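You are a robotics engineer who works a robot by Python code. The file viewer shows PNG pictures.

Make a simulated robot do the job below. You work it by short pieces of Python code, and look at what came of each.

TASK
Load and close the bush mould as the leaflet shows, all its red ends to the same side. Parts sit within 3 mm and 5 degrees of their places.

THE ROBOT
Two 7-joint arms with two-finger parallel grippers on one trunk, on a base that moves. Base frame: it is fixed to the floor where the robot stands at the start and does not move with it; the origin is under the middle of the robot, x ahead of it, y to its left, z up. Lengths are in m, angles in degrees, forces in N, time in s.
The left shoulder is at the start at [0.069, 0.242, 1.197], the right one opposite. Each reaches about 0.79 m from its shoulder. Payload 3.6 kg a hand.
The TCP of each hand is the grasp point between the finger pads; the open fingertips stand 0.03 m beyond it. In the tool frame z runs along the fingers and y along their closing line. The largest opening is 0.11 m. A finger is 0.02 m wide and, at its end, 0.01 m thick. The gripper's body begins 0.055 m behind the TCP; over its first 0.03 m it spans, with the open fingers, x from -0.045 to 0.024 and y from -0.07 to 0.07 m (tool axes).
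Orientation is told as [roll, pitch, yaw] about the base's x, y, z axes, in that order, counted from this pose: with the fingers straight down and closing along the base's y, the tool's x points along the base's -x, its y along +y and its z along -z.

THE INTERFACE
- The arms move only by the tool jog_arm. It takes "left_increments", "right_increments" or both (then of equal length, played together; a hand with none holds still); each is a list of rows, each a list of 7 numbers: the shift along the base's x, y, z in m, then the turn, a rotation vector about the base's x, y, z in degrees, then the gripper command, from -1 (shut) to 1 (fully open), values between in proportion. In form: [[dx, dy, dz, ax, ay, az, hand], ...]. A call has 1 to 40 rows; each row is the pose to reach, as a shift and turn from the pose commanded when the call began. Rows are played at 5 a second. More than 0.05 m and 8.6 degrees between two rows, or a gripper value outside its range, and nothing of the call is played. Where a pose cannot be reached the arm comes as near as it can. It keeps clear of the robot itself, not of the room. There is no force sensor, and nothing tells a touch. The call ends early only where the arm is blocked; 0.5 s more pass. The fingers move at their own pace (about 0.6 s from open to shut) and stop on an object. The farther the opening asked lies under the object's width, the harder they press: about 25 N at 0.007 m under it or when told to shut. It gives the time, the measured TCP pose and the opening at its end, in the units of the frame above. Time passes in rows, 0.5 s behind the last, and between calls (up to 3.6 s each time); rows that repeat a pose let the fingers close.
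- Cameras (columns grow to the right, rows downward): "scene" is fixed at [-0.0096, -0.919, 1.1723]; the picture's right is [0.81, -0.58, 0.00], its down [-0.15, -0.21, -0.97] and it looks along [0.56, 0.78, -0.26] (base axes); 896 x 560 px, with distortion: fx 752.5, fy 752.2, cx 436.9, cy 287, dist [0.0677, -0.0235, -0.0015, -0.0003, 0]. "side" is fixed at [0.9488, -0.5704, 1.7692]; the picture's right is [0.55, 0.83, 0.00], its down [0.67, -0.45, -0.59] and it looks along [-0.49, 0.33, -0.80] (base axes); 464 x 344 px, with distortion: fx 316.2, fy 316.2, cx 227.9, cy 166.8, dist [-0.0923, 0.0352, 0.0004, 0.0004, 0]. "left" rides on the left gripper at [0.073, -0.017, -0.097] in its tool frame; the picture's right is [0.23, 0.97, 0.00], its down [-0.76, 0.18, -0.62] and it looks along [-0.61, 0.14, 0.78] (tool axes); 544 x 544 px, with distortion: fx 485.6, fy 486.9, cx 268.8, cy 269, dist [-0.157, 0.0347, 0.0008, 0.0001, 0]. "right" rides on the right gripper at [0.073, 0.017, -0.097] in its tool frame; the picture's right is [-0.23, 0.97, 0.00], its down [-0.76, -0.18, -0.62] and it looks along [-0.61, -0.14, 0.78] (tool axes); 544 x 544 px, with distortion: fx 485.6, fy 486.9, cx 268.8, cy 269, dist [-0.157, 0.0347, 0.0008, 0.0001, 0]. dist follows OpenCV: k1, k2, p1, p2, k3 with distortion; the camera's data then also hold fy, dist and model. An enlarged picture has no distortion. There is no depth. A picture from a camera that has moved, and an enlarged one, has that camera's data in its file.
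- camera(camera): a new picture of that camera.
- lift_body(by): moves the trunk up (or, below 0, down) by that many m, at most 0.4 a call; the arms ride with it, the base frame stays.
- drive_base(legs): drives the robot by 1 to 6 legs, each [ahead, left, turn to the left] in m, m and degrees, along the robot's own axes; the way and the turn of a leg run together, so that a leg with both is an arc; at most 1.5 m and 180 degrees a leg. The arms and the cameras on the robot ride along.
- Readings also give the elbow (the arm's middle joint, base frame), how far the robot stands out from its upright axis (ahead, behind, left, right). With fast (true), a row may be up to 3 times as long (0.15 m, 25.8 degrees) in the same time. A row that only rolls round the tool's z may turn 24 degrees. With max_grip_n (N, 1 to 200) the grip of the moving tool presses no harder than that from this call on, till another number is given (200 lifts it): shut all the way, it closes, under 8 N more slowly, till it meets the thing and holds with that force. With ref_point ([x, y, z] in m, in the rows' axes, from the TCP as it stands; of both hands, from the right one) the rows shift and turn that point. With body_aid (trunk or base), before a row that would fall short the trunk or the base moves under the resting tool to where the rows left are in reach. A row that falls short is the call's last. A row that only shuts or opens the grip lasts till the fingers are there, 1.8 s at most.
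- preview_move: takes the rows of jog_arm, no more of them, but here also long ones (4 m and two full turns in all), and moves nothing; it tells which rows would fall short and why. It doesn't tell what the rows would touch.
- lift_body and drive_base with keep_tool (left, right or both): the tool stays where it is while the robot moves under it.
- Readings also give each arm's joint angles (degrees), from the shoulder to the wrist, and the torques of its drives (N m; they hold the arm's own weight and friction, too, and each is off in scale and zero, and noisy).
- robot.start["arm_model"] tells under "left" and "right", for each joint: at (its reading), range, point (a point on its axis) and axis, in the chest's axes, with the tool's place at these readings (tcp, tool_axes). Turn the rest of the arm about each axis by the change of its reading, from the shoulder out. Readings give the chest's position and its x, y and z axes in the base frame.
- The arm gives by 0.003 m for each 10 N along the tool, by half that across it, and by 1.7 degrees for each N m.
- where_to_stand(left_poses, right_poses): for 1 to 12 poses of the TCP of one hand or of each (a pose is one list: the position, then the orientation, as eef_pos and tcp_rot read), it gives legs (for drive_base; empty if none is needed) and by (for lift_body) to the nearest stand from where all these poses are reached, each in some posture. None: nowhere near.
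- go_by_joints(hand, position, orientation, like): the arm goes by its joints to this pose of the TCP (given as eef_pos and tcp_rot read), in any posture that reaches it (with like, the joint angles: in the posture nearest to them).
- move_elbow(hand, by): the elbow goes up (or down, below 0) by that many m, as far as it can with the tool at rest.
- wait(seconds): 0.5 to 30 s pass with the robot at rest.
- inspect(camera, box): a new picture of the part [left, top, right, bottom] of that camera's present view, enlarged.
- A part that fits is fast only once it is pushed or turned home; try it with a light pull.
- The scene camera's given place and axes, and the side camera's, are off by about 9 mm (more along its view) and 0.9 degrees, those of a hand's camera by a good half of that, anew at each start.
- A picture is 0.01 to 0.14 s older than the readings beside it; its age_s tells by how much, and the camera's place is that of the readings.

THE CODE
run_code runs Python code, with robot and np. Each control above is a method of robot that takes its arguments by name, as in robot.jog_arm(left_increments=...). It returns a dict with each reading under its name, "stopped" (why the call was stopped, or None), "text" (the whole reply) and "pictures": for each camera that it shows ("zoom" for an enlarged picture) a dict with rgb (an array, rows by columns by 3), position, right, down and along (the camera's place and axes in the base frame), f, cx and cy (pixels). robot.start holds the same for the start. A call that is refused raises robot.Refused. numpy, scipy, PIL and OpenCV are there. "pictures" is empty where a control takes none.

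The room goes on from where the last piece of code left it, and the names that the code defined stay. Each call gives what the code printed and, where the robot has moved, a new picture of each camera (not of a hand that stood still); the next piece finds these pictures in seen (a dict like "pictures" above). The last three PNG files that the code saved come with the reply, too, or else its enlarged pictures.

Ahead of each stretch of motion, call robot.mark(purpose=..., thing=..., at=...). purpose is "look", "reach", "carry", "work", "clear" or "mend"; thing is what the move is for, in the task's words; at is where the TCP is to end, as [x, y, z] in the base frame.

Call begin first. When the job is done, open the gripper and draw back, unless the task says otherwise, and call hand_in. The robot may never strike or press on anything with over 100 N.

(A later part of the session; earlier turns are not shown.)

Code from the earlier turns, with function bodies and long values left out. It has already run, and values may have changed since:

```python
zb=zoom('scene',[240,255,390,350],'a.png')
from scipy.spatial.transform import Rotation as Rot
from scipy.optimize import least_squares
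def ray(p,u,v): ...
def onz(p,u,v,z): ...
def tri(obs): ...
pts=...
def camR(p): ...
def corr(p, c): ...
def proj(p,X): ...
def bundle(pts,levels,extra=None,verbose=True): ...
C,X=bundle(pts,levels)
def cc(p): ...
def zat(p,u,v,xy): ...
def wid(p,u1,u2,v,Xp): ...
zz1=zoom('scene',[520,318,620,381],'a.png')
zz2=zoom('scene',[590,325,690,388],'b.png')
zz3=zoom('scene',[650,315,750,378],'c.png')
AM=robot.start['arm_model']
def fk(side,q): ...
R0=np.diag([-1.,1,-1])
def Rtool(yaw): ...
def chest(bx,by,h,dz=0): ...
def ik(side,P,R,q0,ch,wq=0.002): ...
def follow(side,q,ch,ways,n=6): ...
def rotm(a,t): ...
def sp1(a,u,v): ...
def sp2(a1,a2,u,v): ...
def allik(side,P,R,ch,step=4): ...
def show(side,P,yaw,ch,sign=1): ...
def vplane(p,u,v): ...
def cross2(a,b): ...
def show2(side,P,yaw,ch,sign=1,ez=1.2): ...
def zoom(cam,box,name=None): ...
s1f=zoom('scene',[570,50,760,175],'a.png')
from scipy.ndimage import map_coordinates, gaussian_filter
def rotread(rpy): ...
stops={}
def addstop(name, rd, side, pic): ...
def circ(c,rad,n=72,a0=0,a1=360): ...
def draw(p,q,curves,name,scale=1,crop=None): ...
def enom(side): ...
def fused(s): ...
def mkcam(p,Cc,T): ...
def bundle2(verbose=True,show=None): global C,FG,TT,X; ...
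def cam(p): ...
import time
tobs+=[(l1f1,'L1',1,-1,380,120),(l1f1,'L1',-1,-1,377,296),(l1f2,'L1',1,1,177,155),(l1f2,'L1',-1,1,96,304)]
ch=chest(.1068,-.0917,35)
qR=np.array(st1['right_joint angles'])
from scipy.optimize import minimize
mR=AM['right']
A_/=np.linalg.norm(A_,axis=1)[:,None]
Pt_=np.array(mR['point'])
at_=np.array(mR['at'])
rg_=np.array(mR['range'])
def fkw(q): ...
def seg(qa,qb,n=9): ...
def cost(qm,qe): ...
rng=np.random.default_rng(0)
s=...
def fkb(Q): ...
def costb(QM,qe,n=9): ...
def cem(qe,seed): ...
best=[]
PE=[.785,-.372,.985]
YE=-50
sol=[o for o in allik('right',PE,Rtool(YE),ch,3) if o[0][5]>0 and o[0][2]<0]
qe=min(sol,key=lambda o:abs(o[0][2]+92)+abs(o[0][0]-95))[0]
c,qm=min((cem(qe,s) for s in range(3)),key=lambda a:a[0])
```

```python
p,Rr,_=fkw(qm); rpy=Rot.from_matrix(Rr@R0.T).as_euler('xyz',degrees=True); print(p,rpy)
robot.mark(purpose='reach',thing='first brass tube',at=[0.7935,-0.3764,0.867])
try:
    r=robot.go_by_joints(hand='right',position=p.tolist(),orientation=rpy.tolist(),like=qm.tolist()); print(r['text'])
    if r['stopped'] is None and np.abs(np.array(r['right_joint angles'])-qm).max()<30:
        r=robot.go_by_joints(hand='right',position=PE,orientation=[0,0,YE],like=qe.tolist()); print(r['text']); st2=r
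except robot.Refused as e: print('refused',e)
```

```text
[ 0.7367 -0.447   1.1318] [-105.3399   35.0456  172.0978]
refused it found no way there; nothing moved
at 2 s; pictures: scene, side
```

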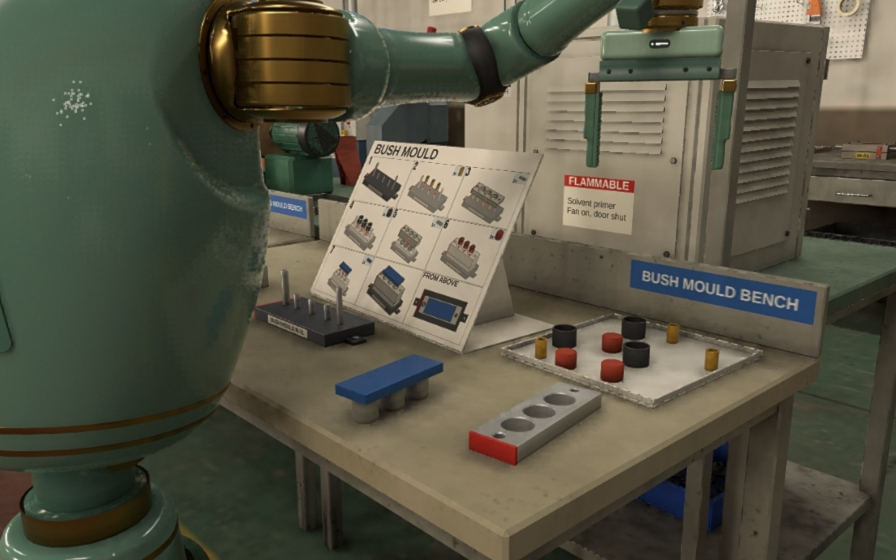

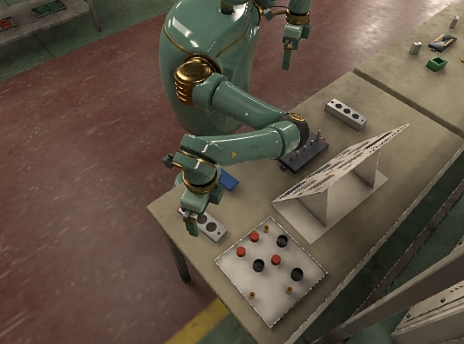

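```python
cands=[]
for P,y in (([.785,-.372,.985],-50),([.785,-.372,1.05],-50),([.76,-.40,1.10],-60),([.785,-.372,.95],-83),([.70,-.33,1.0],-70),([.78,-.42,1.15],-70)):
    sol=[o for o in allik('right',P,Rtool(y),ch,3) if o[0][5]>0 and o[0][2]<0 and o[1]>6]
    for tq in (-30,-90):
        if sol: cands.append((P,y,min(sol,key=lambda o:abs(o[0][2]-tq)+.3*abs(o[0][0]+tq))[0]))
done=False
for P,y,q in cands:
    t0=time.time()
    try:
        r=robot.go_by_joints(hand='right',position=P,orientation=[0,0,y],like=q.tolist()); print('OK',P,y,q.round(0)); print(r['text']); st2=r; done=True; break
    except robot.Refused as e: print(P,y,q.round(0),e,round(time.time()-t0,1))
```

```text
OK [0.785, -0.372, 0.985] -50 [  38.   85.  -29.   80. -131.  111. -139.]
time: 7.3
left_eef_pos: [0.3264, 0.0896, 1.1979]
left_tcp_rot: [0.1, 0.0, 35.1]
left_width: 0.1102
left_joint angles: [145.9, 17.8, -95.9, 117.2, 164.2, -95.1, 121.2]
left_joint torques: [11.17, 3.78, 4.34, -4.44, 0.07, -0.01, -0.06]
left_elbow: [0.1513, 0.3224, 1.4218]
right_eef_pos: [0.785, -0.3716, 0.984]
right_tcp_rot: [0.1, 0.1, -50.2]
right_width: 0.1095
right_joint angles: [43.1, 85.1, -33.9, 79.0, -129.7, 110.2, -138.7]
right_joint torques: [6.52, 8.55, 7.9, 0.92, 0.14, 0.06, -0.04]
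right_elbow: [0.5111, -0.4767, 1.1741]
trunk travel left (down, up): [-0.313, 0.45]
robot x, y, heading: [0.1067, -0.0917, 34.9]
stands out: [0.466, 0.323, 0.367, 0.681]
chest position: [0.1462, -0.0626, 1.1981]
chest axes: [[0.8107, 0.5689, -0.1381], [-0.5744, 0.8186, 0.0002], [0.1131, 0.0792, 0.9904]]
at 7 s; pictures: scene, right, side
```

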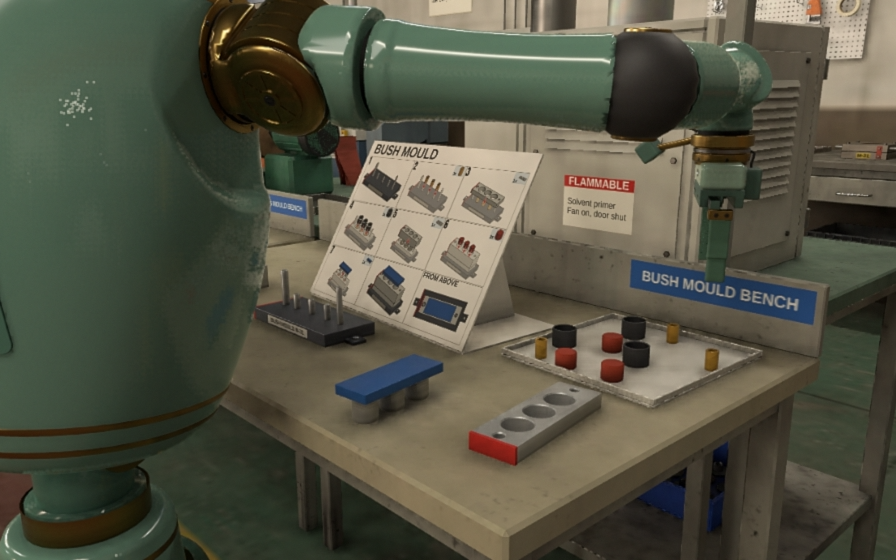

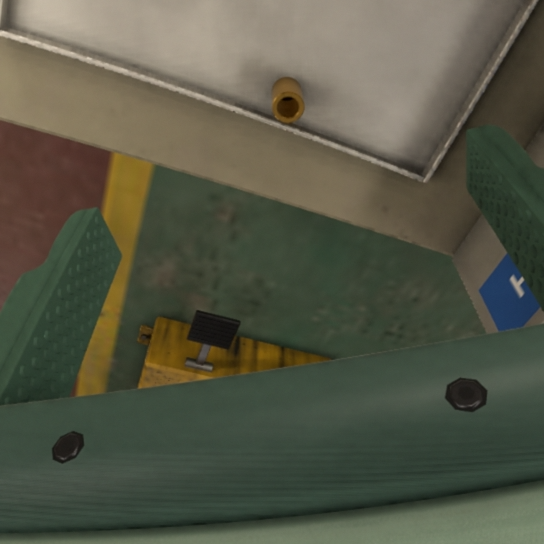

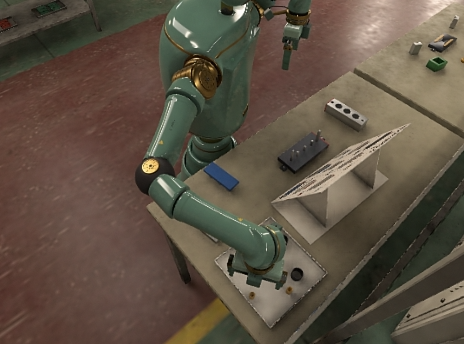

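```python
r2t=zoom('right',[235,50,345,160],'a.png'); r2t['stop']='R2'; addstop('R2',st2,'right',r2t)
s2f=zoom('scene',[660,200,800,290],'b.png')
q=cam(r2t); print(proj(q,X['tubeC']))
cur=np.array(PE)
W=[([.7935,-.3764,.867],-50),([.7935,-.3764,.91],-50),([.68,-.28,.95],-62),([.55,-.13,.96],-75),([.49,0.02,.96],-83),([.467,.146,.93],-83),([.467,.146,.867],-83),([.467,.146,.94],-83),([.55,-.13,.96],-75),([.68,-.26,.95],-50),([.8414,-.279,.93],-20),([.8414,-.279,.867],-20)]
r=robot.preview_move(right_increments=[[*(np.array(P)-cur),0,0,y+50,0] for P,y in W]);print(r['text'])
curL=np.array(st2['left_eef_pos'])
r=robot.preview_move(left_increments=[[*(np.array(P)-curL),0,0,y-35,1] for P,y in (([.41,.383,1.0],10.7),([.423,.386,.87],10.7),([.423,.386,.97],10.7),([.472,.104,.98],-83),([.472,.104,.9],-83))]);print(r['text'])
```

```text
[[246.2797 283.1813]]
every row is in reach
every row is in reach
at 7 s; pictures: scene, side, a.png, b.png
```

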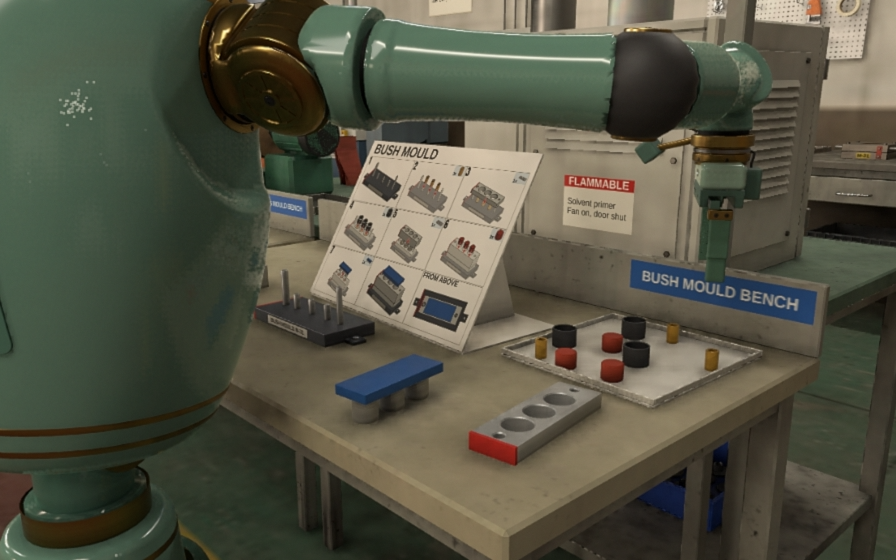

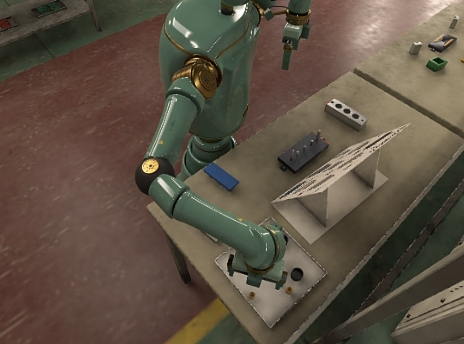

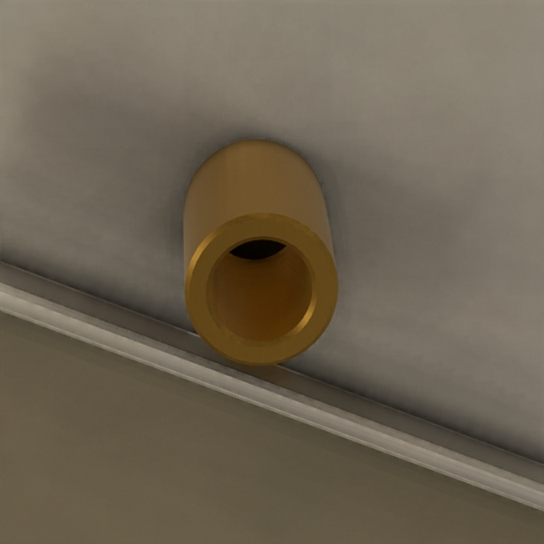

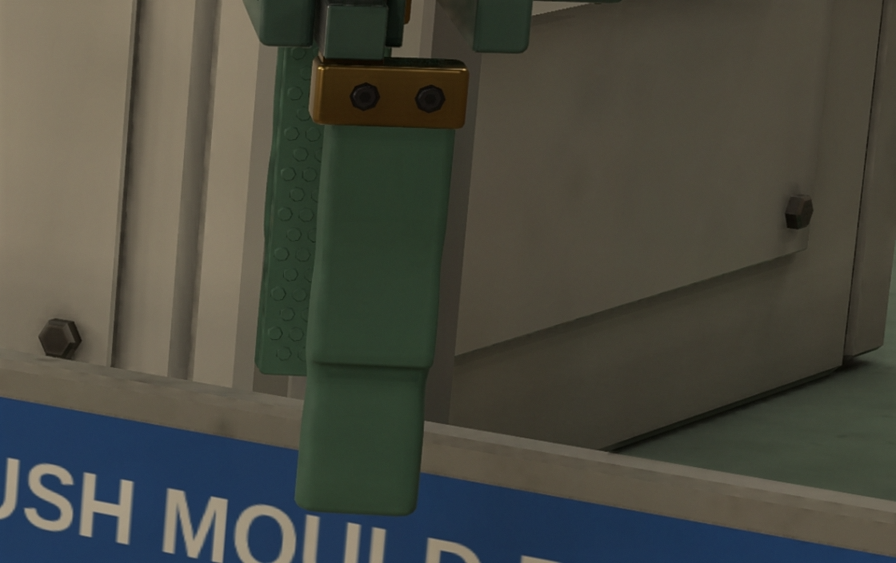

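```python
r2t['sig']=2
pts['tubeC'].append((r2t,262,290.5)); tobs.append((s2f,'R2',1,1,256,374))
bundle2(show=['gL','c1','c2','c3','gR','tubeA','tubeB','tubeC'])
q=cam(r2t);c=X['tubeC']
a=draw(r2t,q,[circ(c,.008),circ(c,.0055),circ(c-[0,0,.026],.008)],'a.png')
q=cam(zz3);draw(zz3,q,[circ(c,.008),circ(c,.0055),circ(c-[0,0,.026],.008)],'b.png')
s=stops['R2'];print(s['R'].T@(s['cp']-s['p']),TT['R2'][0],s['p'],s['fk'])
```

```text
scene [6.4989 2.2328 0.2803] [ 0.3783 -0.9979  0.2462] sd [1.4 1.3 1.6] [0.07 0.08 0.07]
side [ 1.9834 -0.6981  2.0158] [ 0.0897  0.2236 -0.3379] sd [3.  3.1 2. ] [0.16 0.17 0.09]
left [ -0.8222   1.22   -11.7172] [-0.5324 -0.2017 -0.4847] sd [0.5 0.6 1. ] [0.14 0.15 0.09]
right [-3.6803  1.2065  2.2903] [0.1117 0.0041 0.1044] sd [0.3 0.6 0.9] [0.11 0.1  0.1 ]
finger [0.0095 0.0007 0.0301] [[0.5, -0.6], [-0.5, 0.5], [-0.3, 0.1], [0.5, 0.8], [-0.4, -0.1], [-3.3, -0.3], [-0.4, -1.3], [-0.5, 0.5], [0.1, 0.7], [0.4, -0.6], [2.7, 1.1]]
L0 [ 0.4   0.23 -0.05] [ 0.02 -0.03 -0.01]
R0 [-0.39 -0.05 -0.06] [0.   0.01 0.  ]
L1 [-0.05 -0.14  0.12] [-0.03 -0.01  0.02]
R1 [ 0.34 -0.2  -0.11] [0. 0. 0.]
R2 [-0.34  0.18  0.13] [-0.    0.01  0.  ]
gL [0.4635 0.1785 0.8954] sd [0.9 1.1 1.1] [[-0.1, -0.8], [0.4, 0.8], [-0.8, 0.9], [0.2, -0.5]]
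c1 [0.4677 0.1463 0.8624] sd [0.9 1.1 1.1] [[-0.1, -0.2], [0.1, 0.1], [0.3, 1.1], [0.3, -0.4]]
c2 [0.473  0.1046 0.8623] sd [0.8 1.  1.1] [[-0.1, -0.6], [-0.1, -0.4], [-0.3, 0.4], [-0.1, 0.3]]
c3 [0.4785 0.0629 0.8624] sd [0.8 1.  1.1] [[-0.2, 0.1], [0.1, -0.6], [-0.7, 0.6], [-0.4, 1.0]]
gR [0.4824 0.0302 0.8955] sd [0.8 0.9 1.1] [[0.5, 0.2], [0.4, 0.1], [-0.4, 0.3], [0.8, -0.4]]
tubeA [ 0.652  -0.2183  0.8496] sd [0.9 0.9 1. ] [[0.1, 0.1], [0.1, -0.2]]
tubeB [ 0.8429 -0.2794  0.8496] sd [0.9 0.8 1. ] [[0.4, -0.7], [0.0, 0.5], [0.8, -0.9]]
tubeC [ 0.7951 -0.3767  0.8496] sd [0.6 0.5 1. ] [[-0.2, -0.0], [1.1, 0.6], [-0.2, -0.3], [-0.3, 0.1]]
Traceback (most recent call last):
  File "code30", line 7, in <module>
    q=cam(zz3);draw(zz3,q,[circ(c,.008),circ(c,.0055),circ(c-[0,0,.026],.008)],'b.png')
  File "code18", line 81, in cam
    return mkcam(p,C,None if s is None else (TT[s] if s in TT else fused(stops[s])))
  File "code18", line 39, in mkcam
    if p['cam'] in('scene','side'): return corr(p,Cc[p['cam']])
       ~^^^^^^^
KeyError: 'cam'
at 7 s; pictures: a.png
```

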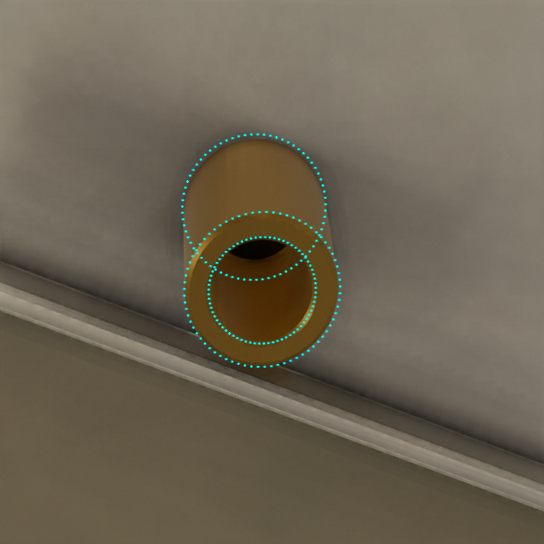

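```python
for z in (zz1,zz2,zz3): z['cam']='scene'
q=cam(zz3);draw(zz3,q,[circ(c,.0079),circ(c,.0055),circ(c-[0,0,.026],.0079),circ(X['tubeB'],.0079),circ(X['tubeB']-[0,0,.026],.0079)],'b.png')
q=cam(zz2);c1=X['slvC'];c2=X['slugC'];draw(zz2,q,[circ(c1,.0165),circ(c1-[0,0,.026],.0165),circ(c2,.0138),circ(c2-[0,0,.0217],.0138)],'c.png')
s=stops['R2'];print(s['R'].T@(s['cp']-s['p']),TT['R2'][0],s['p'],s['fk'])
```

```text
[ 0.0735  0.0183 -0.0959] [ 0.785  -0.3708  0.9836] [ 0.785  -0.3716  0.984 ] [ 0.785  -0.3724  0.9855]
at 7 s; pictures: b.png, c.png
```

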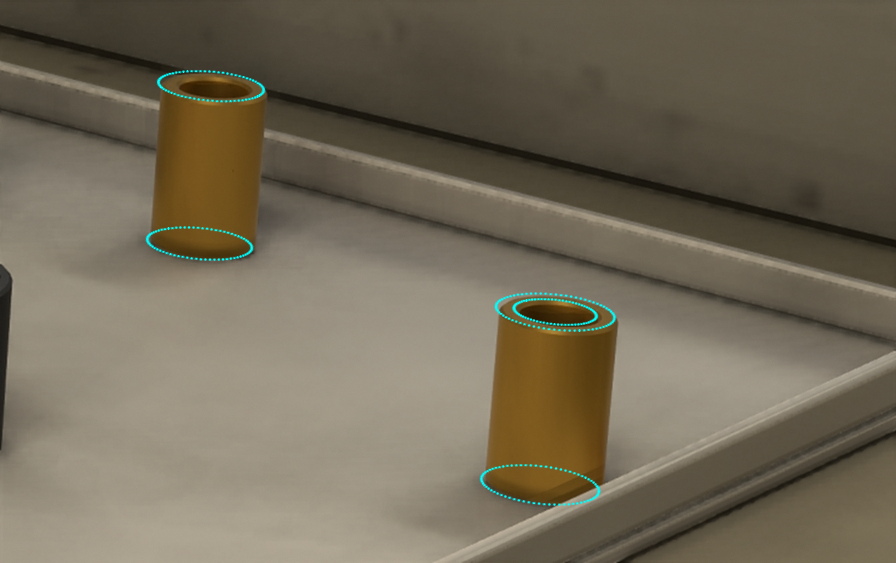

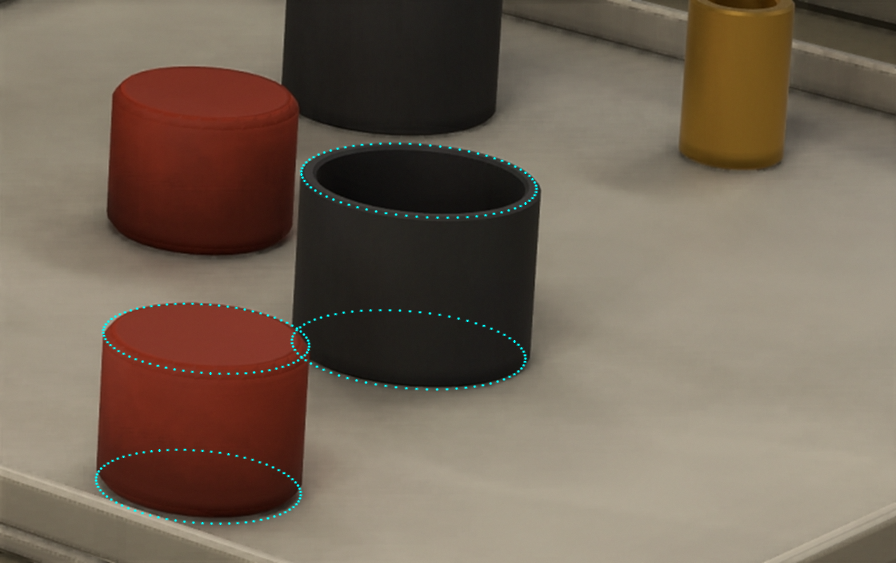

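```python
def edge_line(p,a,b,half=6,n=30,sig=1.0):
    g=gaussian_filter(p['rgb'].astype(float),(sig,sig,0)); a=np.array(a,float);b=np.array(b,float); t=(b-a)/np.linalg.norm(b-a); nn=np.array([t[1],-t[0]])
    s=np.arange(-half,half+.01,.25); out=[]
    for k in np.linspace(0,1,n):
        P=a+(b-a)*k+s[:,None]*nn
        v=np.stack([map_coordinates(g[...,c],[P[:,1],P[:,0]],order=1,mode='nearest') for c in range(3)],1)
        d=np.linalg.norm(np.gradient(v,axis=0),axis=1); d=gaussian_filter(d,2); i=d.argmax(); out.append(P[i])
    out=np.array(out)
    for it in range(3):
        m=out.mean(0);u=np.linalg.svd(out-m)[2]; e=(out-m)@u[1]; out=out[np.abs(e)<=max(.4,2*np.median(np.abs(e)))]
    m=out.mean(0);u=np.linalg.svd(out-m)[2][0]
    return m+u*((a-m)@u),m+u*((b-m)@u),len(out)
def lean(p,a,b,**k):
    a,b,n=edge_line(p,a,b,**k);q=cam(p);N=np.cross(ray(q,*a)[1],ray(q,*b)[1]);N/=np.linalg.norm(N);return round(np.degrees(np.arcsin(N[2])),2),n,a.round(1),b.round(1)
print('gL',lean(zb,(246,105),(255,280)),lean(zb,(289,105),(298,245)))
print('gR',lean(zb,(571,210),(577,400)),lean(zb,(606,210),(612,400)))
print('tubeC',lean(zz3,(498,325),(487,470)),lean(zz3,(617,335),(606,470)))
print('tubeB',lean(zz3,(160,130),(152,235)),lean(zz3,(262,185),(257,240)))
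print('slv',lean(zz2,(540,200),(531,350)),lean(zz1,(291,100),(288,230)),lean(zz1,(510,110),(505,235)))
print('cab',lean(s1f,(552,150),(523,550)))
v1=zoom('scene',[700,0,896,290],'a.png')
print({k:v for k,v in zz3.items() if k!='rgb'})
```

```text
gL (np.float64(2.75), 24, array([252.9, 104.9]), array([254.9, 280. ])) (np.float64(0.15), 21, array([288.3, 105. ]), array([296.3, 245.1]))
gR (np.float64(2.61), 28, array([578., 210.]), array([577.2, 400. ])) (np.float64(-0.03), 22, array([606., 210.]), array([614. , 399.9]))
tubeC (np.float64(0.0), 30, array([497.7, 325. ]), array([485.4, 469.9])) (np.float64(0.14), 30, array([616.5, 334.9]), array([604. , 469.8]))
tubeB (np.float64(0.12), 28, array([157.9, 129.8]), array([150.2, 234.9])) (np.float64(-0.44), 23, array([258.9, 184.8]), array([255.2, 239.9]))
slv (np.float64(0.01), 30, array([539.8, 200. ]), array([530. , 349.9])) (np.float64(0.07), 27, array([290.7, 100. ]), array([286.5, 230. ])) (np.float64(0.04), 30, array([509.5, 110. ]), array([504.4, 235. ]))
cab (np.float64(0.02), 28, array([552.9, 150.1]), array([524. , 550.1]))
{'position': array([-0.0096, -0.919 ,  1.1723]), 'right': array([ 0.8114, -0.5844,  0.    ]), 'down': array([-0.1508, -0.2093, -0.9661]), 'along': array([ 0.5646,  0.784 , -0.258 ]), 'f': 6757.8, 'cx': -1895.0, 'cy': -250.8, 'age_s': 0.061, 'cam': 'scene'}
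at 7 s; pictures: a.png
```

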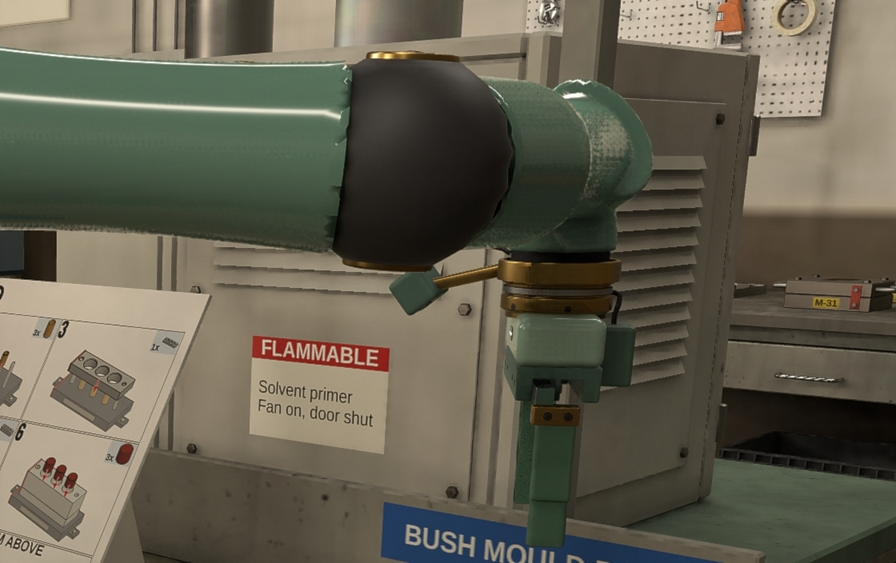

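```python
cmd={'right':np.array([*PE,YE],float),'left':np.array([.3262,.0900,1.1978,35.05])}
grip={'right':1.0,'left':1.0}
def G(w): return float(np.clip(2*w/0.11-1,-1,1))
def plan(side,ways,vmax=.042,wmax=7.5,acc=.012,rnd=.04,vend=None):
    # ways: [x,y,z,yaw,grip or None]; rounded corners and a smooth speed profile
    P=[np.r_[cmd[side],grip[side]]]
    for w in ways: P.append(np.r_[w[:4],P[-1][4] if len(w)<5 or w[4] is None else w[4]])
    P=np.array(P); ln=lambda d:np.maximum(np.linalg.norm(d[...,:3],axis=-1),np.abs(d[...,3])*vmax/wmax)
    D=[P[0]]
    for i in range(1,len(P)-1):
        la,lb=ln(P[i]-P[i-1]),ln(P[i+1]-P[i]); ra=min(rnd,la*.5);rb=min(rnd,lb*.5)
        a=P[i]+(P[i-1]-P[i])*ra/la;b=P[i]+(P[i+1]-P[i])*rb/lb
        D+=[(1-t)**2*a+2*t*(1-t)*P[i]+t*t*b for t in np.linspace(0,1,12)]
    D.append(P[-1]);D=np.array(D);s=np.r_[0,np.cumsum(ln(np.diff(D,axis=0))+1e-9)];L=s[-1]
    ss=np.linspace(0,L,2000);v=np.minimum(vmax,np.minimum(np.sqrt(2*acc*ss+1e-6),np.sqrt(2*(vend or acc)*(L-ss)+1e-6)))
    t=np.r_[0,np.cumsum(np.diff(ss)/((v[1:]+v[:-1])/2))];n=max(1,int(np.ceil(t[-1])))
    sk=np.interp(np.linspace(0,t[-1],n+1)[1:],t,ss)
    return np.stack([np.interp(sk,s,D[:,j]) for j in range(5)],1)
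def hold(rows,g,n=1): return np.r_[rows,np.tile(np.r_[rows[-1,:4],g],(n,1))]
def here(side): return np.r_[cmd[side],grip[side]][None]
def inc(side,rows): return [[*(r[:3]-cmd[side][:3]).tolist(),0.,0.,float(r[3]-cmd[side][3]),float(r[4])] for r in rows]
last=None
def play(right=None,left=None,**kw):
    global last
    R={k:v for k,v in dict(right=right,left=left).items() if v is not None}; n=max(len(v) for v in R.values())
    R={k:(hold(v,v[-1,4],n-len(v)) if len(v)<n else v) for k,v in R.items()}
    r=robot.jog_arm(**{k+'_increments':inc(k,v) for k,v in R.items()},**kw); last=r
    for k,v in R.items():
        cmd[k]=v[-1,:4].copy();grip[k]=v[-1,4]
        print(k,'rows',n,'t',r['time'],'cmd',cmd[k],'err mm',((np.array(r[k+'_eef_pos'])-cmd[k][:3])*1000).round(1),r[k+'_tcp_rot'],'w',r[k+'_width'],'q',r[k+'_joint angles'],'el',r[k+'_elbow'],'tq',r[k+'_joint torques'])
    if r['stopped']: print('STOPPED',r['stopped'],r['text'])
    return r
def reach_ok(side,rows):
    t=robot.preview_move(**{side+'_increments':inc(side,rows)})['text']; 
    if 'every row' not in t: print(t)
    return 'every row' in t
tc=X['tubeC'];ZG=0.8655
rr=plan('right',[[tc[0],tc[1]-.0005,.915,-50,G(.04)],[tc[0],tc[1]-.0005,ZG,-50]],vmax=.025,acc=.006,vend=.004)
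rl=plan('left',[[.415,.3845,1.02,10.7]],vmax=.046,acc=.02)
print(len(rr),len(rl))
robot.mark(purpose='reach',thing='first brass tube',at=[tc[0],tc[1],ZG])
if reach_ok('right',rr) and reach_ok('left',rl): st3=play(right=rr,left=rl)
r3t=zoom('right',[200,140,380,320],'a.png'); s3=zoom('scene',[660,315,760,378],'b.png'); l3=zoom('left',[130,0,450,320],'c.png')
```

```text
10 10
right rows 10 t 10.4 cmd [  0.7951  -0.3772   0.8655 -50.    ] err mm [ 1.2  0.7 -0.6] [0.0, 0.1, -50.1] w 0.0409 q [32.3, 73.7, -31.5, 67.6, -130.0, 94.4, -136.8] el [0.5225, -0.4565, 1.1157] tq [6.76, 9.34, 7.13, 1.19, 0.04, 0.09, -0.04]
left rows 10 t 10.4 cmd [ 0.415   0.3845  1.02   10.7   ] err mm [-0.4 -2.1 -0.1] [0.1, 0.2, 10.9] w 0.1102 q [106.9, 39.2, -101.1, 92.1, 128.7, -102.2, 59.4] el [0.1296, 0.4388, 1.2339] tq [17.86, 1.34, 6.72, -0.98, 0.04, -0.06, 0.01]
at 10 s; pictures: scene, right, left, side, a.png, b.png, c.png
```

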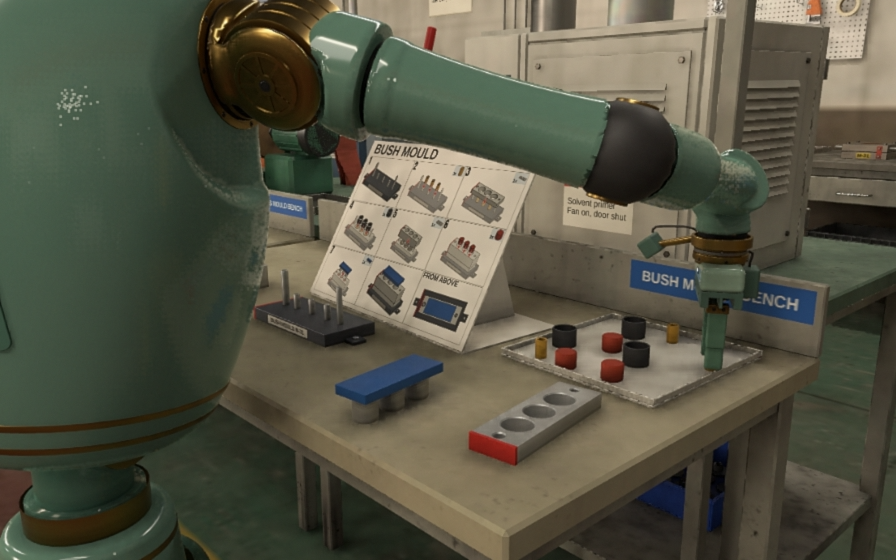

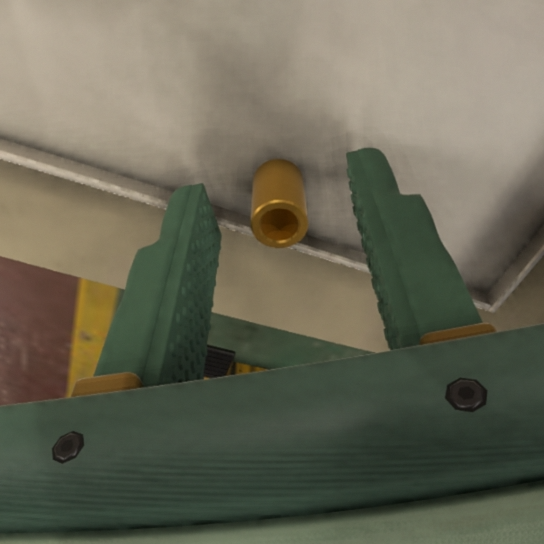

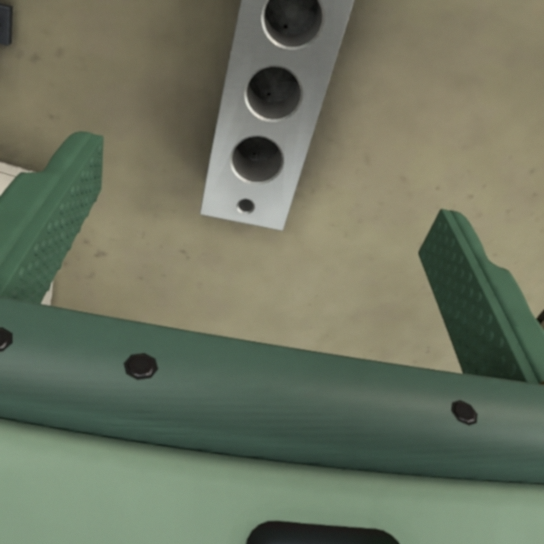

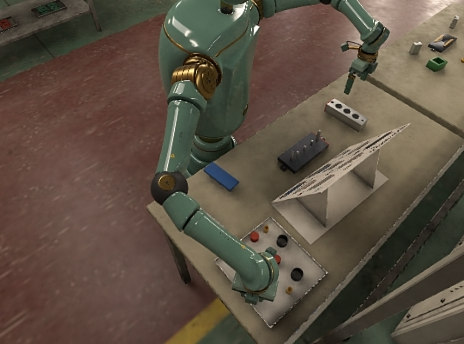

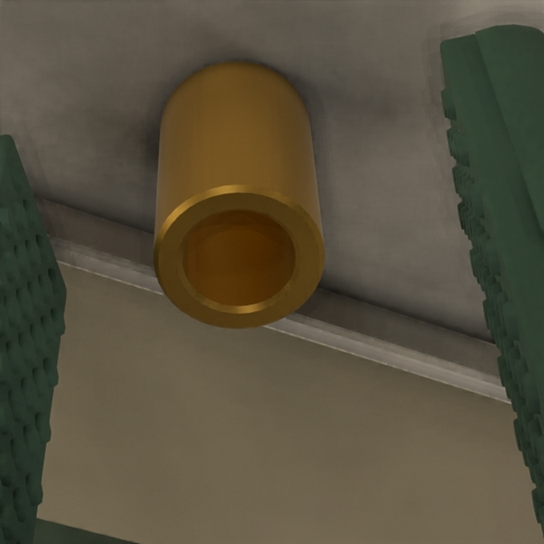

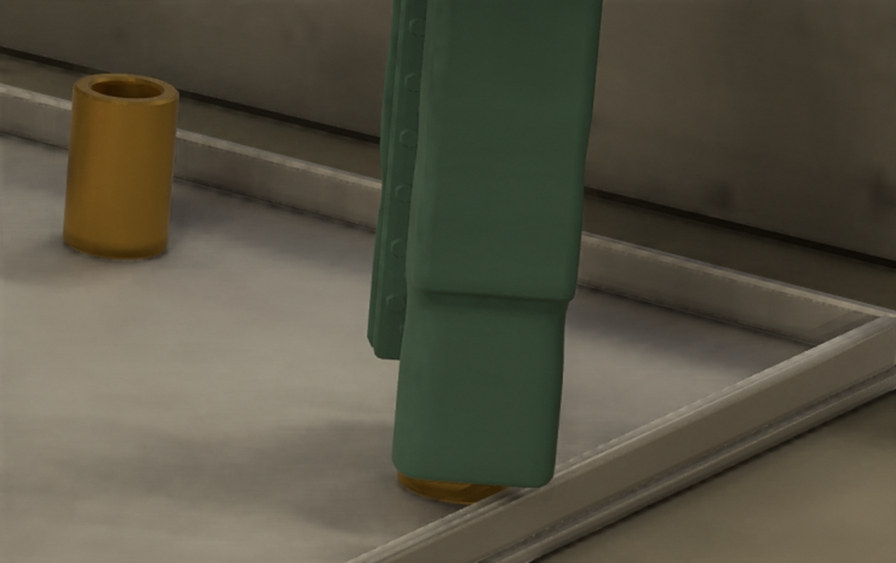

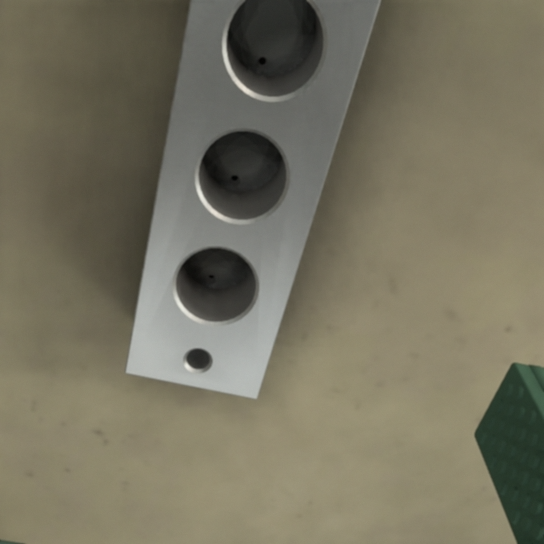

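```python
def sil(q,c,rad,z0,z1,n=20,sides=(1,-1)):
    d=np.array(c[:2])-q['position'][:2];L=np.linalg.norm(d);d/=L;nn=np.array([d[1],-d[0]]);s=rad/L
    return [np.c_[np.tile(np.array(c[:2])+rad*(sg*nn*np.sqrt(1-s*s)-d*s),(n,1)),np.linspace(z0,z1,n)] for sg in sides]  # +1: picture-right as seen upright
def arc(q,c,rad,near=True,span=150,n=30):
    d=q['position'][:2]-np.array(c[:2]);a=np.degrees(np.arctan2(d[1],d[0]))+(0 if near else 180); return circ(c,rad,n,a-span/2,a+span/2)
def smooth(p):
    if '_g' not in p: p['_g']=gaussian_filter(np.sqrt(p['rgb'].astype(float))*16,(1,1,0))
    return p['_g']
def efit(items,x0,halves=(8,5,3,3),prior=None,mind=1.5,out=None,scale=None):
    # items: [(picture, camera, fn(x, camera)->list of 3D polylines)]
    x=np.array(x0,float)
    for h in halves:
        M=[]
        for p,q,fn in items:
            g=smooth(p);H,Wd=g.shape[:2];U=[];N=[]
            for cv_ in fn(x,q):
                u=proj(q,cv_);t=np.gradient(u,axis=0);t/=np.linalg.norm(t,axis=1)[:,None]+1e-12;U.append(u);N.append(np.c_[t[:,1],-t[:,0]])
            U=np.concatenate(U);N=np.concatenate(N);s=np.arange(-h,h+.01,.25);P=U[:,None]+s[None,:,None]*N[:,None]
            v=np.stack([map_coordinates(g[...,c],[P[...,1],P[...,0]],order=1,mode='nearest') for c in range(3)],-1)
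            d=gaussian_filter(np.linalg.norm(np.gradient(v,axis=1),axis=2)*4,(0,2));i=(d*np.exp(-.5*(s/(1.5*h))**2)).argmax(1);k=np.arange(len(U))
            ok=(d[k,i]>mind)&(i>0)&(i<len(s)-1)&(U[:,0]>2)&(U[:,0]<Wd-3)&(U[:,1]>2)&(U[:,1]<H-3)
            M.append((P[k,i],N,ok))
        def res(x):
            r=[(((proj(q,np.concatenate(fn(x,q)))-m[0])*m[1]).sum(1))[m[2]] for (p,q,fn),m in zip(items,M)]
            return np.concatenate(r+([prior(x)] if prior else []))
        s_=least_squares(res,x,loss='cauchy',f_scale=.8,x_scale=.001 if scale is None else scale);x=s_.x
    info=[]
    for j,((p,q,fn),m) in enumerate(zip(items,M)):
        e=(((proj(q,np.concatenate(fn(x,q)))-m[0])*m[1]).sum(1))[m[2]];info.append(f'{(np.abs(e)<1.2).sum()}/{len(m[2])}')
        if out and j<len(out) and out[j]: draw(p,q,fn(x,q),out[j])
    return x,info
def cobs(p,name,rad,uv=None,dz=0,halves=(8,4,3),out=None):
    q=cam(p);z=X[name][2]+dz;c=X[name] if uv is None else onz(q,*uv,z)
    x,info=efit([(p,q,lambda x,q:[circ([x[0],x[1],z],x[2])])],[c[0],c[1],rad],halves,out=[out])
    u=proj(q,[x[0],x[1],X[name][2]])[0];print(name,'shift mm',((x[:2]-X[name][:2])*1000).round(2),'dia',round(x[2]*2000,2),info,u.round(1));return (p,u[0],u[1])
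addstop('R3',st3,'right',r3t);r3t['stop']='R3';r3t['sig']=2;addstop('L3',st3,'left',l3);l3['stop']='L3'
pts['tubeC'].append(cobs(r3t,'tubeC',.0079,(239.5,256),dz=-.0006,out='a.png'))
for n,uv in(('t_h1',(274,47)),('t_h2',(243,176)),('t_h3',(216,285))): pts[n].append(cobs(l3,n,.0158,uv,halves=(3,2),out='b.png'))
pts['t_g2'].append((l3,197.5,360.5));pts['t_c1'].append((l3,126,373))
tobs+=[(r3t,'R3',1,1,441,41),(r3t,'R3',-1,-1,66,293)]
bundle2(show=['gL','c1','c2','c3','gR','tubeA','tubeB','tubeC','t_h2'])
P,R=TT['R3'];print('tube top in tool',R.T@(X['tubeC']-P))
```

```text
tubeC shift mm [-0.22  0.26] dia 15.68 ['70/72'] [238.6 262.5]
t_h1 shift mm [-0.84  0.67] dia 31.07 ['38/72'] [273.  48.]
t_h2 shift mm [-1.94  0.39] dia 29.96 ['72/72'] [242.2 176.5]
t_h3 shift mm [-2.04  0.26] dia 30.09 ['72/72'] [215.7 285.5]
scene [ 6.9742  2.0446 -0.5987] [ 0.3516 -1.0477  0.2271] sd [1.3 1.3 1.3] [0.06 0.07 0.06]
side [ 2.3419 -0.4108  1.9123] [ 0.108   0.1951 -0.3704] sd [2.6 3.1 1.9] [0.16 0.14 0.09]
left [ -1.0618   1.3536 -11.7488] [-0.4474 -0.0943 -0.5164] sd [0.4 0.6 0.9] [0.11 0.1  0.08]
right [-3.7327  1.2569  2.2614] [ 0.1534 -0.0022  0.1089] sd [0.3 0.5 0.8] [0.1  0.09 0.1 ]
finger [0.0095 0.0007 0.0302] [[0.2, -0.8], [-0.6, 0.8], [-0.2, -0.1], [0.5, 1.3], [-0.3, -0.1], [-3.4, -0.2], [-0.2, -2.0], [-0.5, 0.6], [0.3, 0.6], [0.3, -0.3], [3.0, 0.8], [0.3, 1.1], [-0.0, -1.6]]
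L0 [ 0.31  0.14 -0.09] [ 0.01 -0.02 -0.01]
R0 [-0.4  -0.12 -0.09] [-0.    0.01 -0.  ]
L1 [-0.19 -0.03  0.13] [-0.02 -0.    0.03]
R1 [ 0.3  -0.14 -0.09] [0.01 0.   0.01]
R2 [-0.4   0.23  0.07] [-0.    0.01  0.  ]
R3 [ 0.05 -0.01  0.02] [-0. -0.  0.]
L3 [ 0.25 -0.05  0.08] [-0.   -0.01 -0.  ]
gL [0.4627 0.1789 0.895 ] sd [0.6 0.6 1. ] [[0.0, -0.9], [0.5, 0.6], [-0.8, 0.9], [0.3, -0.6]]
c1 [0.467  0.1466 0.862 ] sd [0.6 0.6 1. ] [[-0.1, -0.2], [0.1, -0.0], [0.3, 1.1], [0.3, -0.4]]
c2 [0.4724 0.1049 0.8619] sd [0.6 0.6 1. ] [[-0.0, -0.6], [-0.1, -0.5], [-0.3, 0.4], [-0.0, 0.3]]
c3 [0.4779 0.0633 0.862 ] sd [0.6 0.6 1. ] [[-0.2, 0.1], [0.1, -0.6], [-0.7, 0.5], [-0.4, 1.0]]
gR [0.4818 0.0305 0.8951] sd [0.6 0.5 1. ] [[0.6, 0.2], [0.4, 0.1], [-0.3, 0.3], [0.9, -0.4]]
tubeA [ 0.6518 -0.2182  0.8494] sd [0.8 0.9 0.9] [[0.1, 0.1], [0.1, -0.2]]
tubeB [ 0.8428 -0.2792  0.8493] sd [0.8 0.7 0.9] [[0.4, -0.7], [-0.0, 0.5], [0.9, -0.8]]
tubeC [ 0.795  -0.3766  0.8494] sd [0.4 0.4 0.9] [[-0.3, 0.1], [0.9, 0.6], [-0.2, -0.3], [-0.3, 0.0], [0.1, 0.1]]
t_h2 [0.4228 0.3874 0.86  ] sd [0.7 0.7 1.2] [[-0.3, 0.1], [0.3, -0.3], [0.6, -0.9], [-0.6, 1.3]]
tube top in tool [-0.0001 -0.0007  0.0147]
at 10 s; pictures: a.png, b.png
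```

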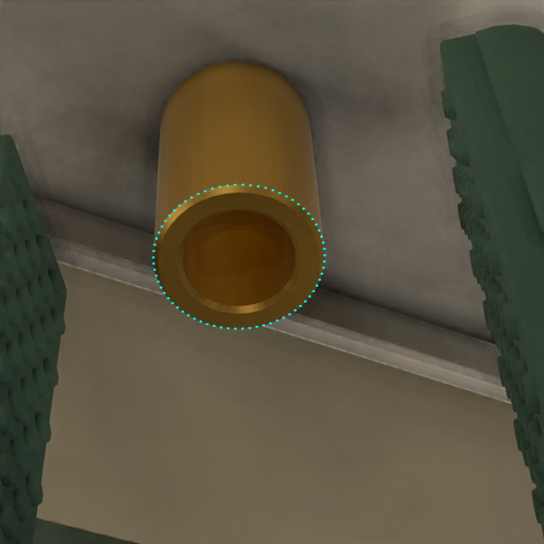

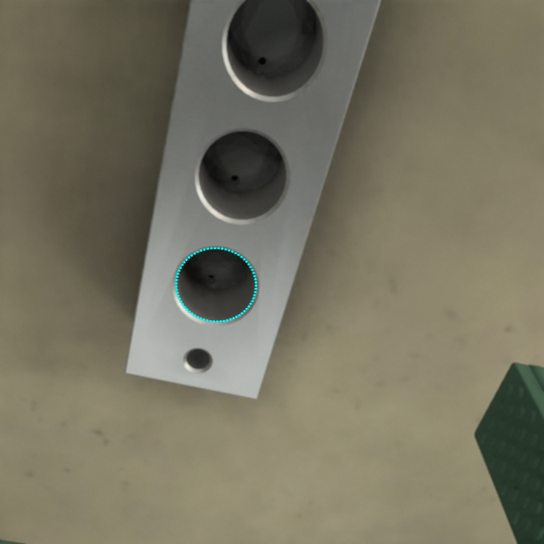

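```python
YM=-82.7
def to_mould(P,z,yaw0,first,zt=.962):
    w=list(first)+[[.545,-.135,zt,YM+5],[P[0]+.006,min(P[1]-.03,.04),zt,YM],[P[0],P[1],zt-.004,YM],[P[0],P[1],z,YM]]
    return w
c=X['c1']
robot.mark(purpose='carry',thing='first brass tube',at=[c[0],c[1],.880])
play(right=hold(here('right'),-1,2)[1:])
w=[[*cmd['right'][:2],.925,-50],[.67,-.285,.95,-64],[.545,-.135,.962,-77],[.484,.03,.964,YM],[c[0]-.0005,c[1]-.0005,.96,YM],[c[0]-.0005,c[1]-.0005,.918,YM]]
rr=plan('right',w,vend=.005)
print(len(rr))
if .012<last['right_width']<.018 and reach_ok('right',rr): st4=play(right=rr)
r4=zoom('right',[190,90,370,270],'a.png'); s4=zoom('scene',[250,255,370,345],'b.png'); d4=zoom('side',[275,115,345,175],'c.png')
```

```text
right rows 2 t 11.2 cmd [  0.7951  -0.3772   0.8655 -50.    ] err mm [ 1.7  0.8 -0.2] [0.0, 0.1, -50.1] w 0.0151 q [32.5, 73.7, -31.6, 67.5, -130.1, 94.6, -137.0] el [0.5228, -0.4529, 1.1147] tq [6.73, 9.29, 6.97, 1.59, 0.07, 0.08, -0.03]
23
right rows 23 t 16.1 cmd [  0.4665   0.1461   0.918  -82.7   ] err mm [-1.1  0.7  0. ] [-0.2, 0.0, -82.7] w 0.0152 q [79.4, 15.0, -84.3, 98.1, -145.1, 114.1, -18.1] el [0.5701, -0.1243, 1.1015] tq [11.52, -1.16, 7.94, 2.3, -0.02, -0.04, -0.02]
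at 16 s; pictures: scene, right, side, a.png, b.png, c.png
```

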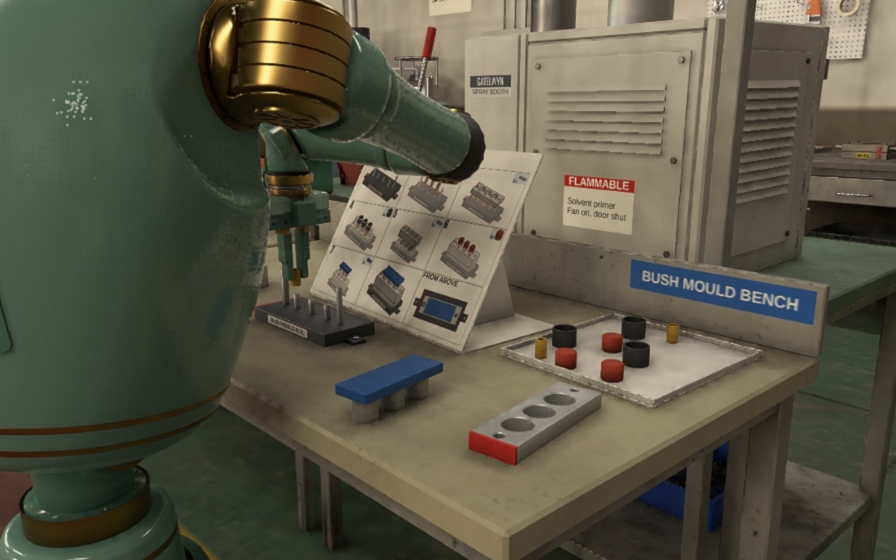

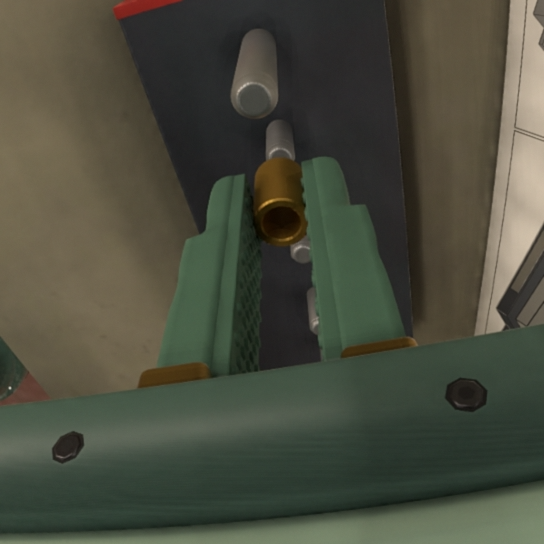

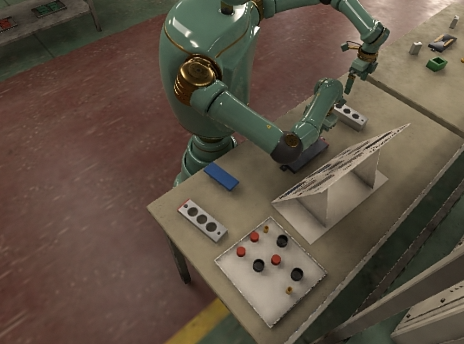

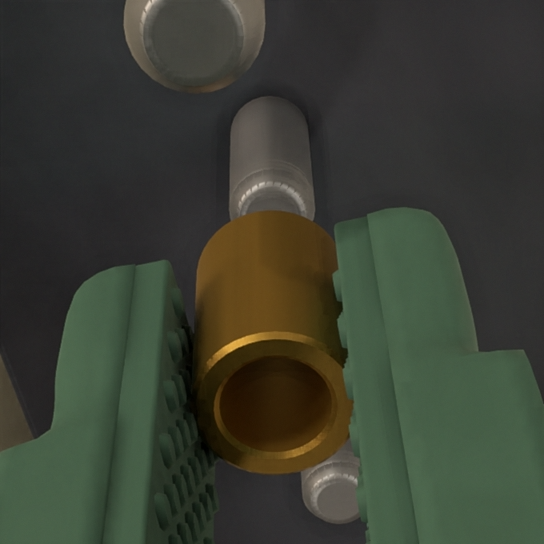

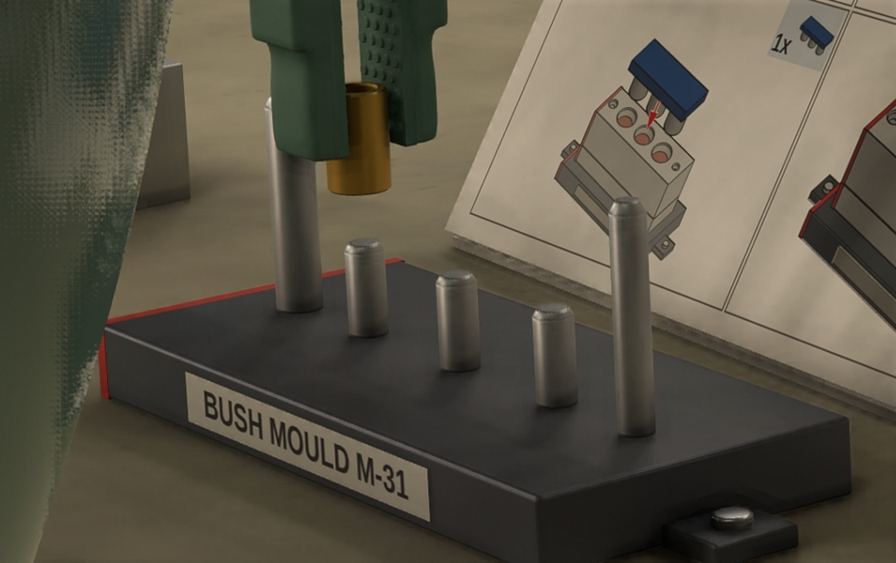

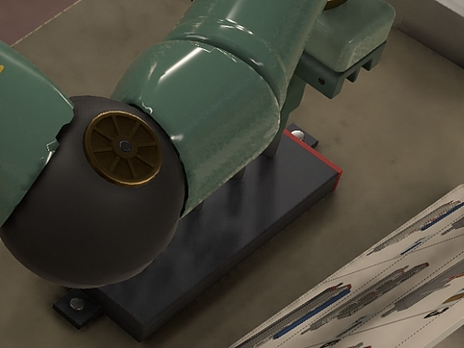

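```python
r4b=zoom('right',[100,0,320,220]); 
addstop('R4',st4,'right',r4);r4['stop']=r4b['stop']='R4';r4['sig']=2
pts['gL'].append(cobs(r4b,'gL',.0037,None,halves=(8,4,3),out='a.png'))
pts['c2'].append(cobs(r4,'c2',.0034,(333,498),halves=(5,3)))
X['held4']=X['c1']+[0,0,.041]
o=cobs(r4,'held4',.0078,(272,402),dz=-.0006,halves=(6,4,3),out='b.png')
pts['held4']=[o,(s4,363,88)]
```

```text
gL shift mm [-0.32  0.29] dia 8.77 ['30/72'] [389.7 268.4]
c2 shift mm [-1.67  0.37] dia 7.42 ['40/72'] [335.1 499.8]
held4 shift mm [-1.53  0.69] dia 15.75 ['51/72'] [274.7 408.7]
at 16 s; pictures: a.png, b.png
```

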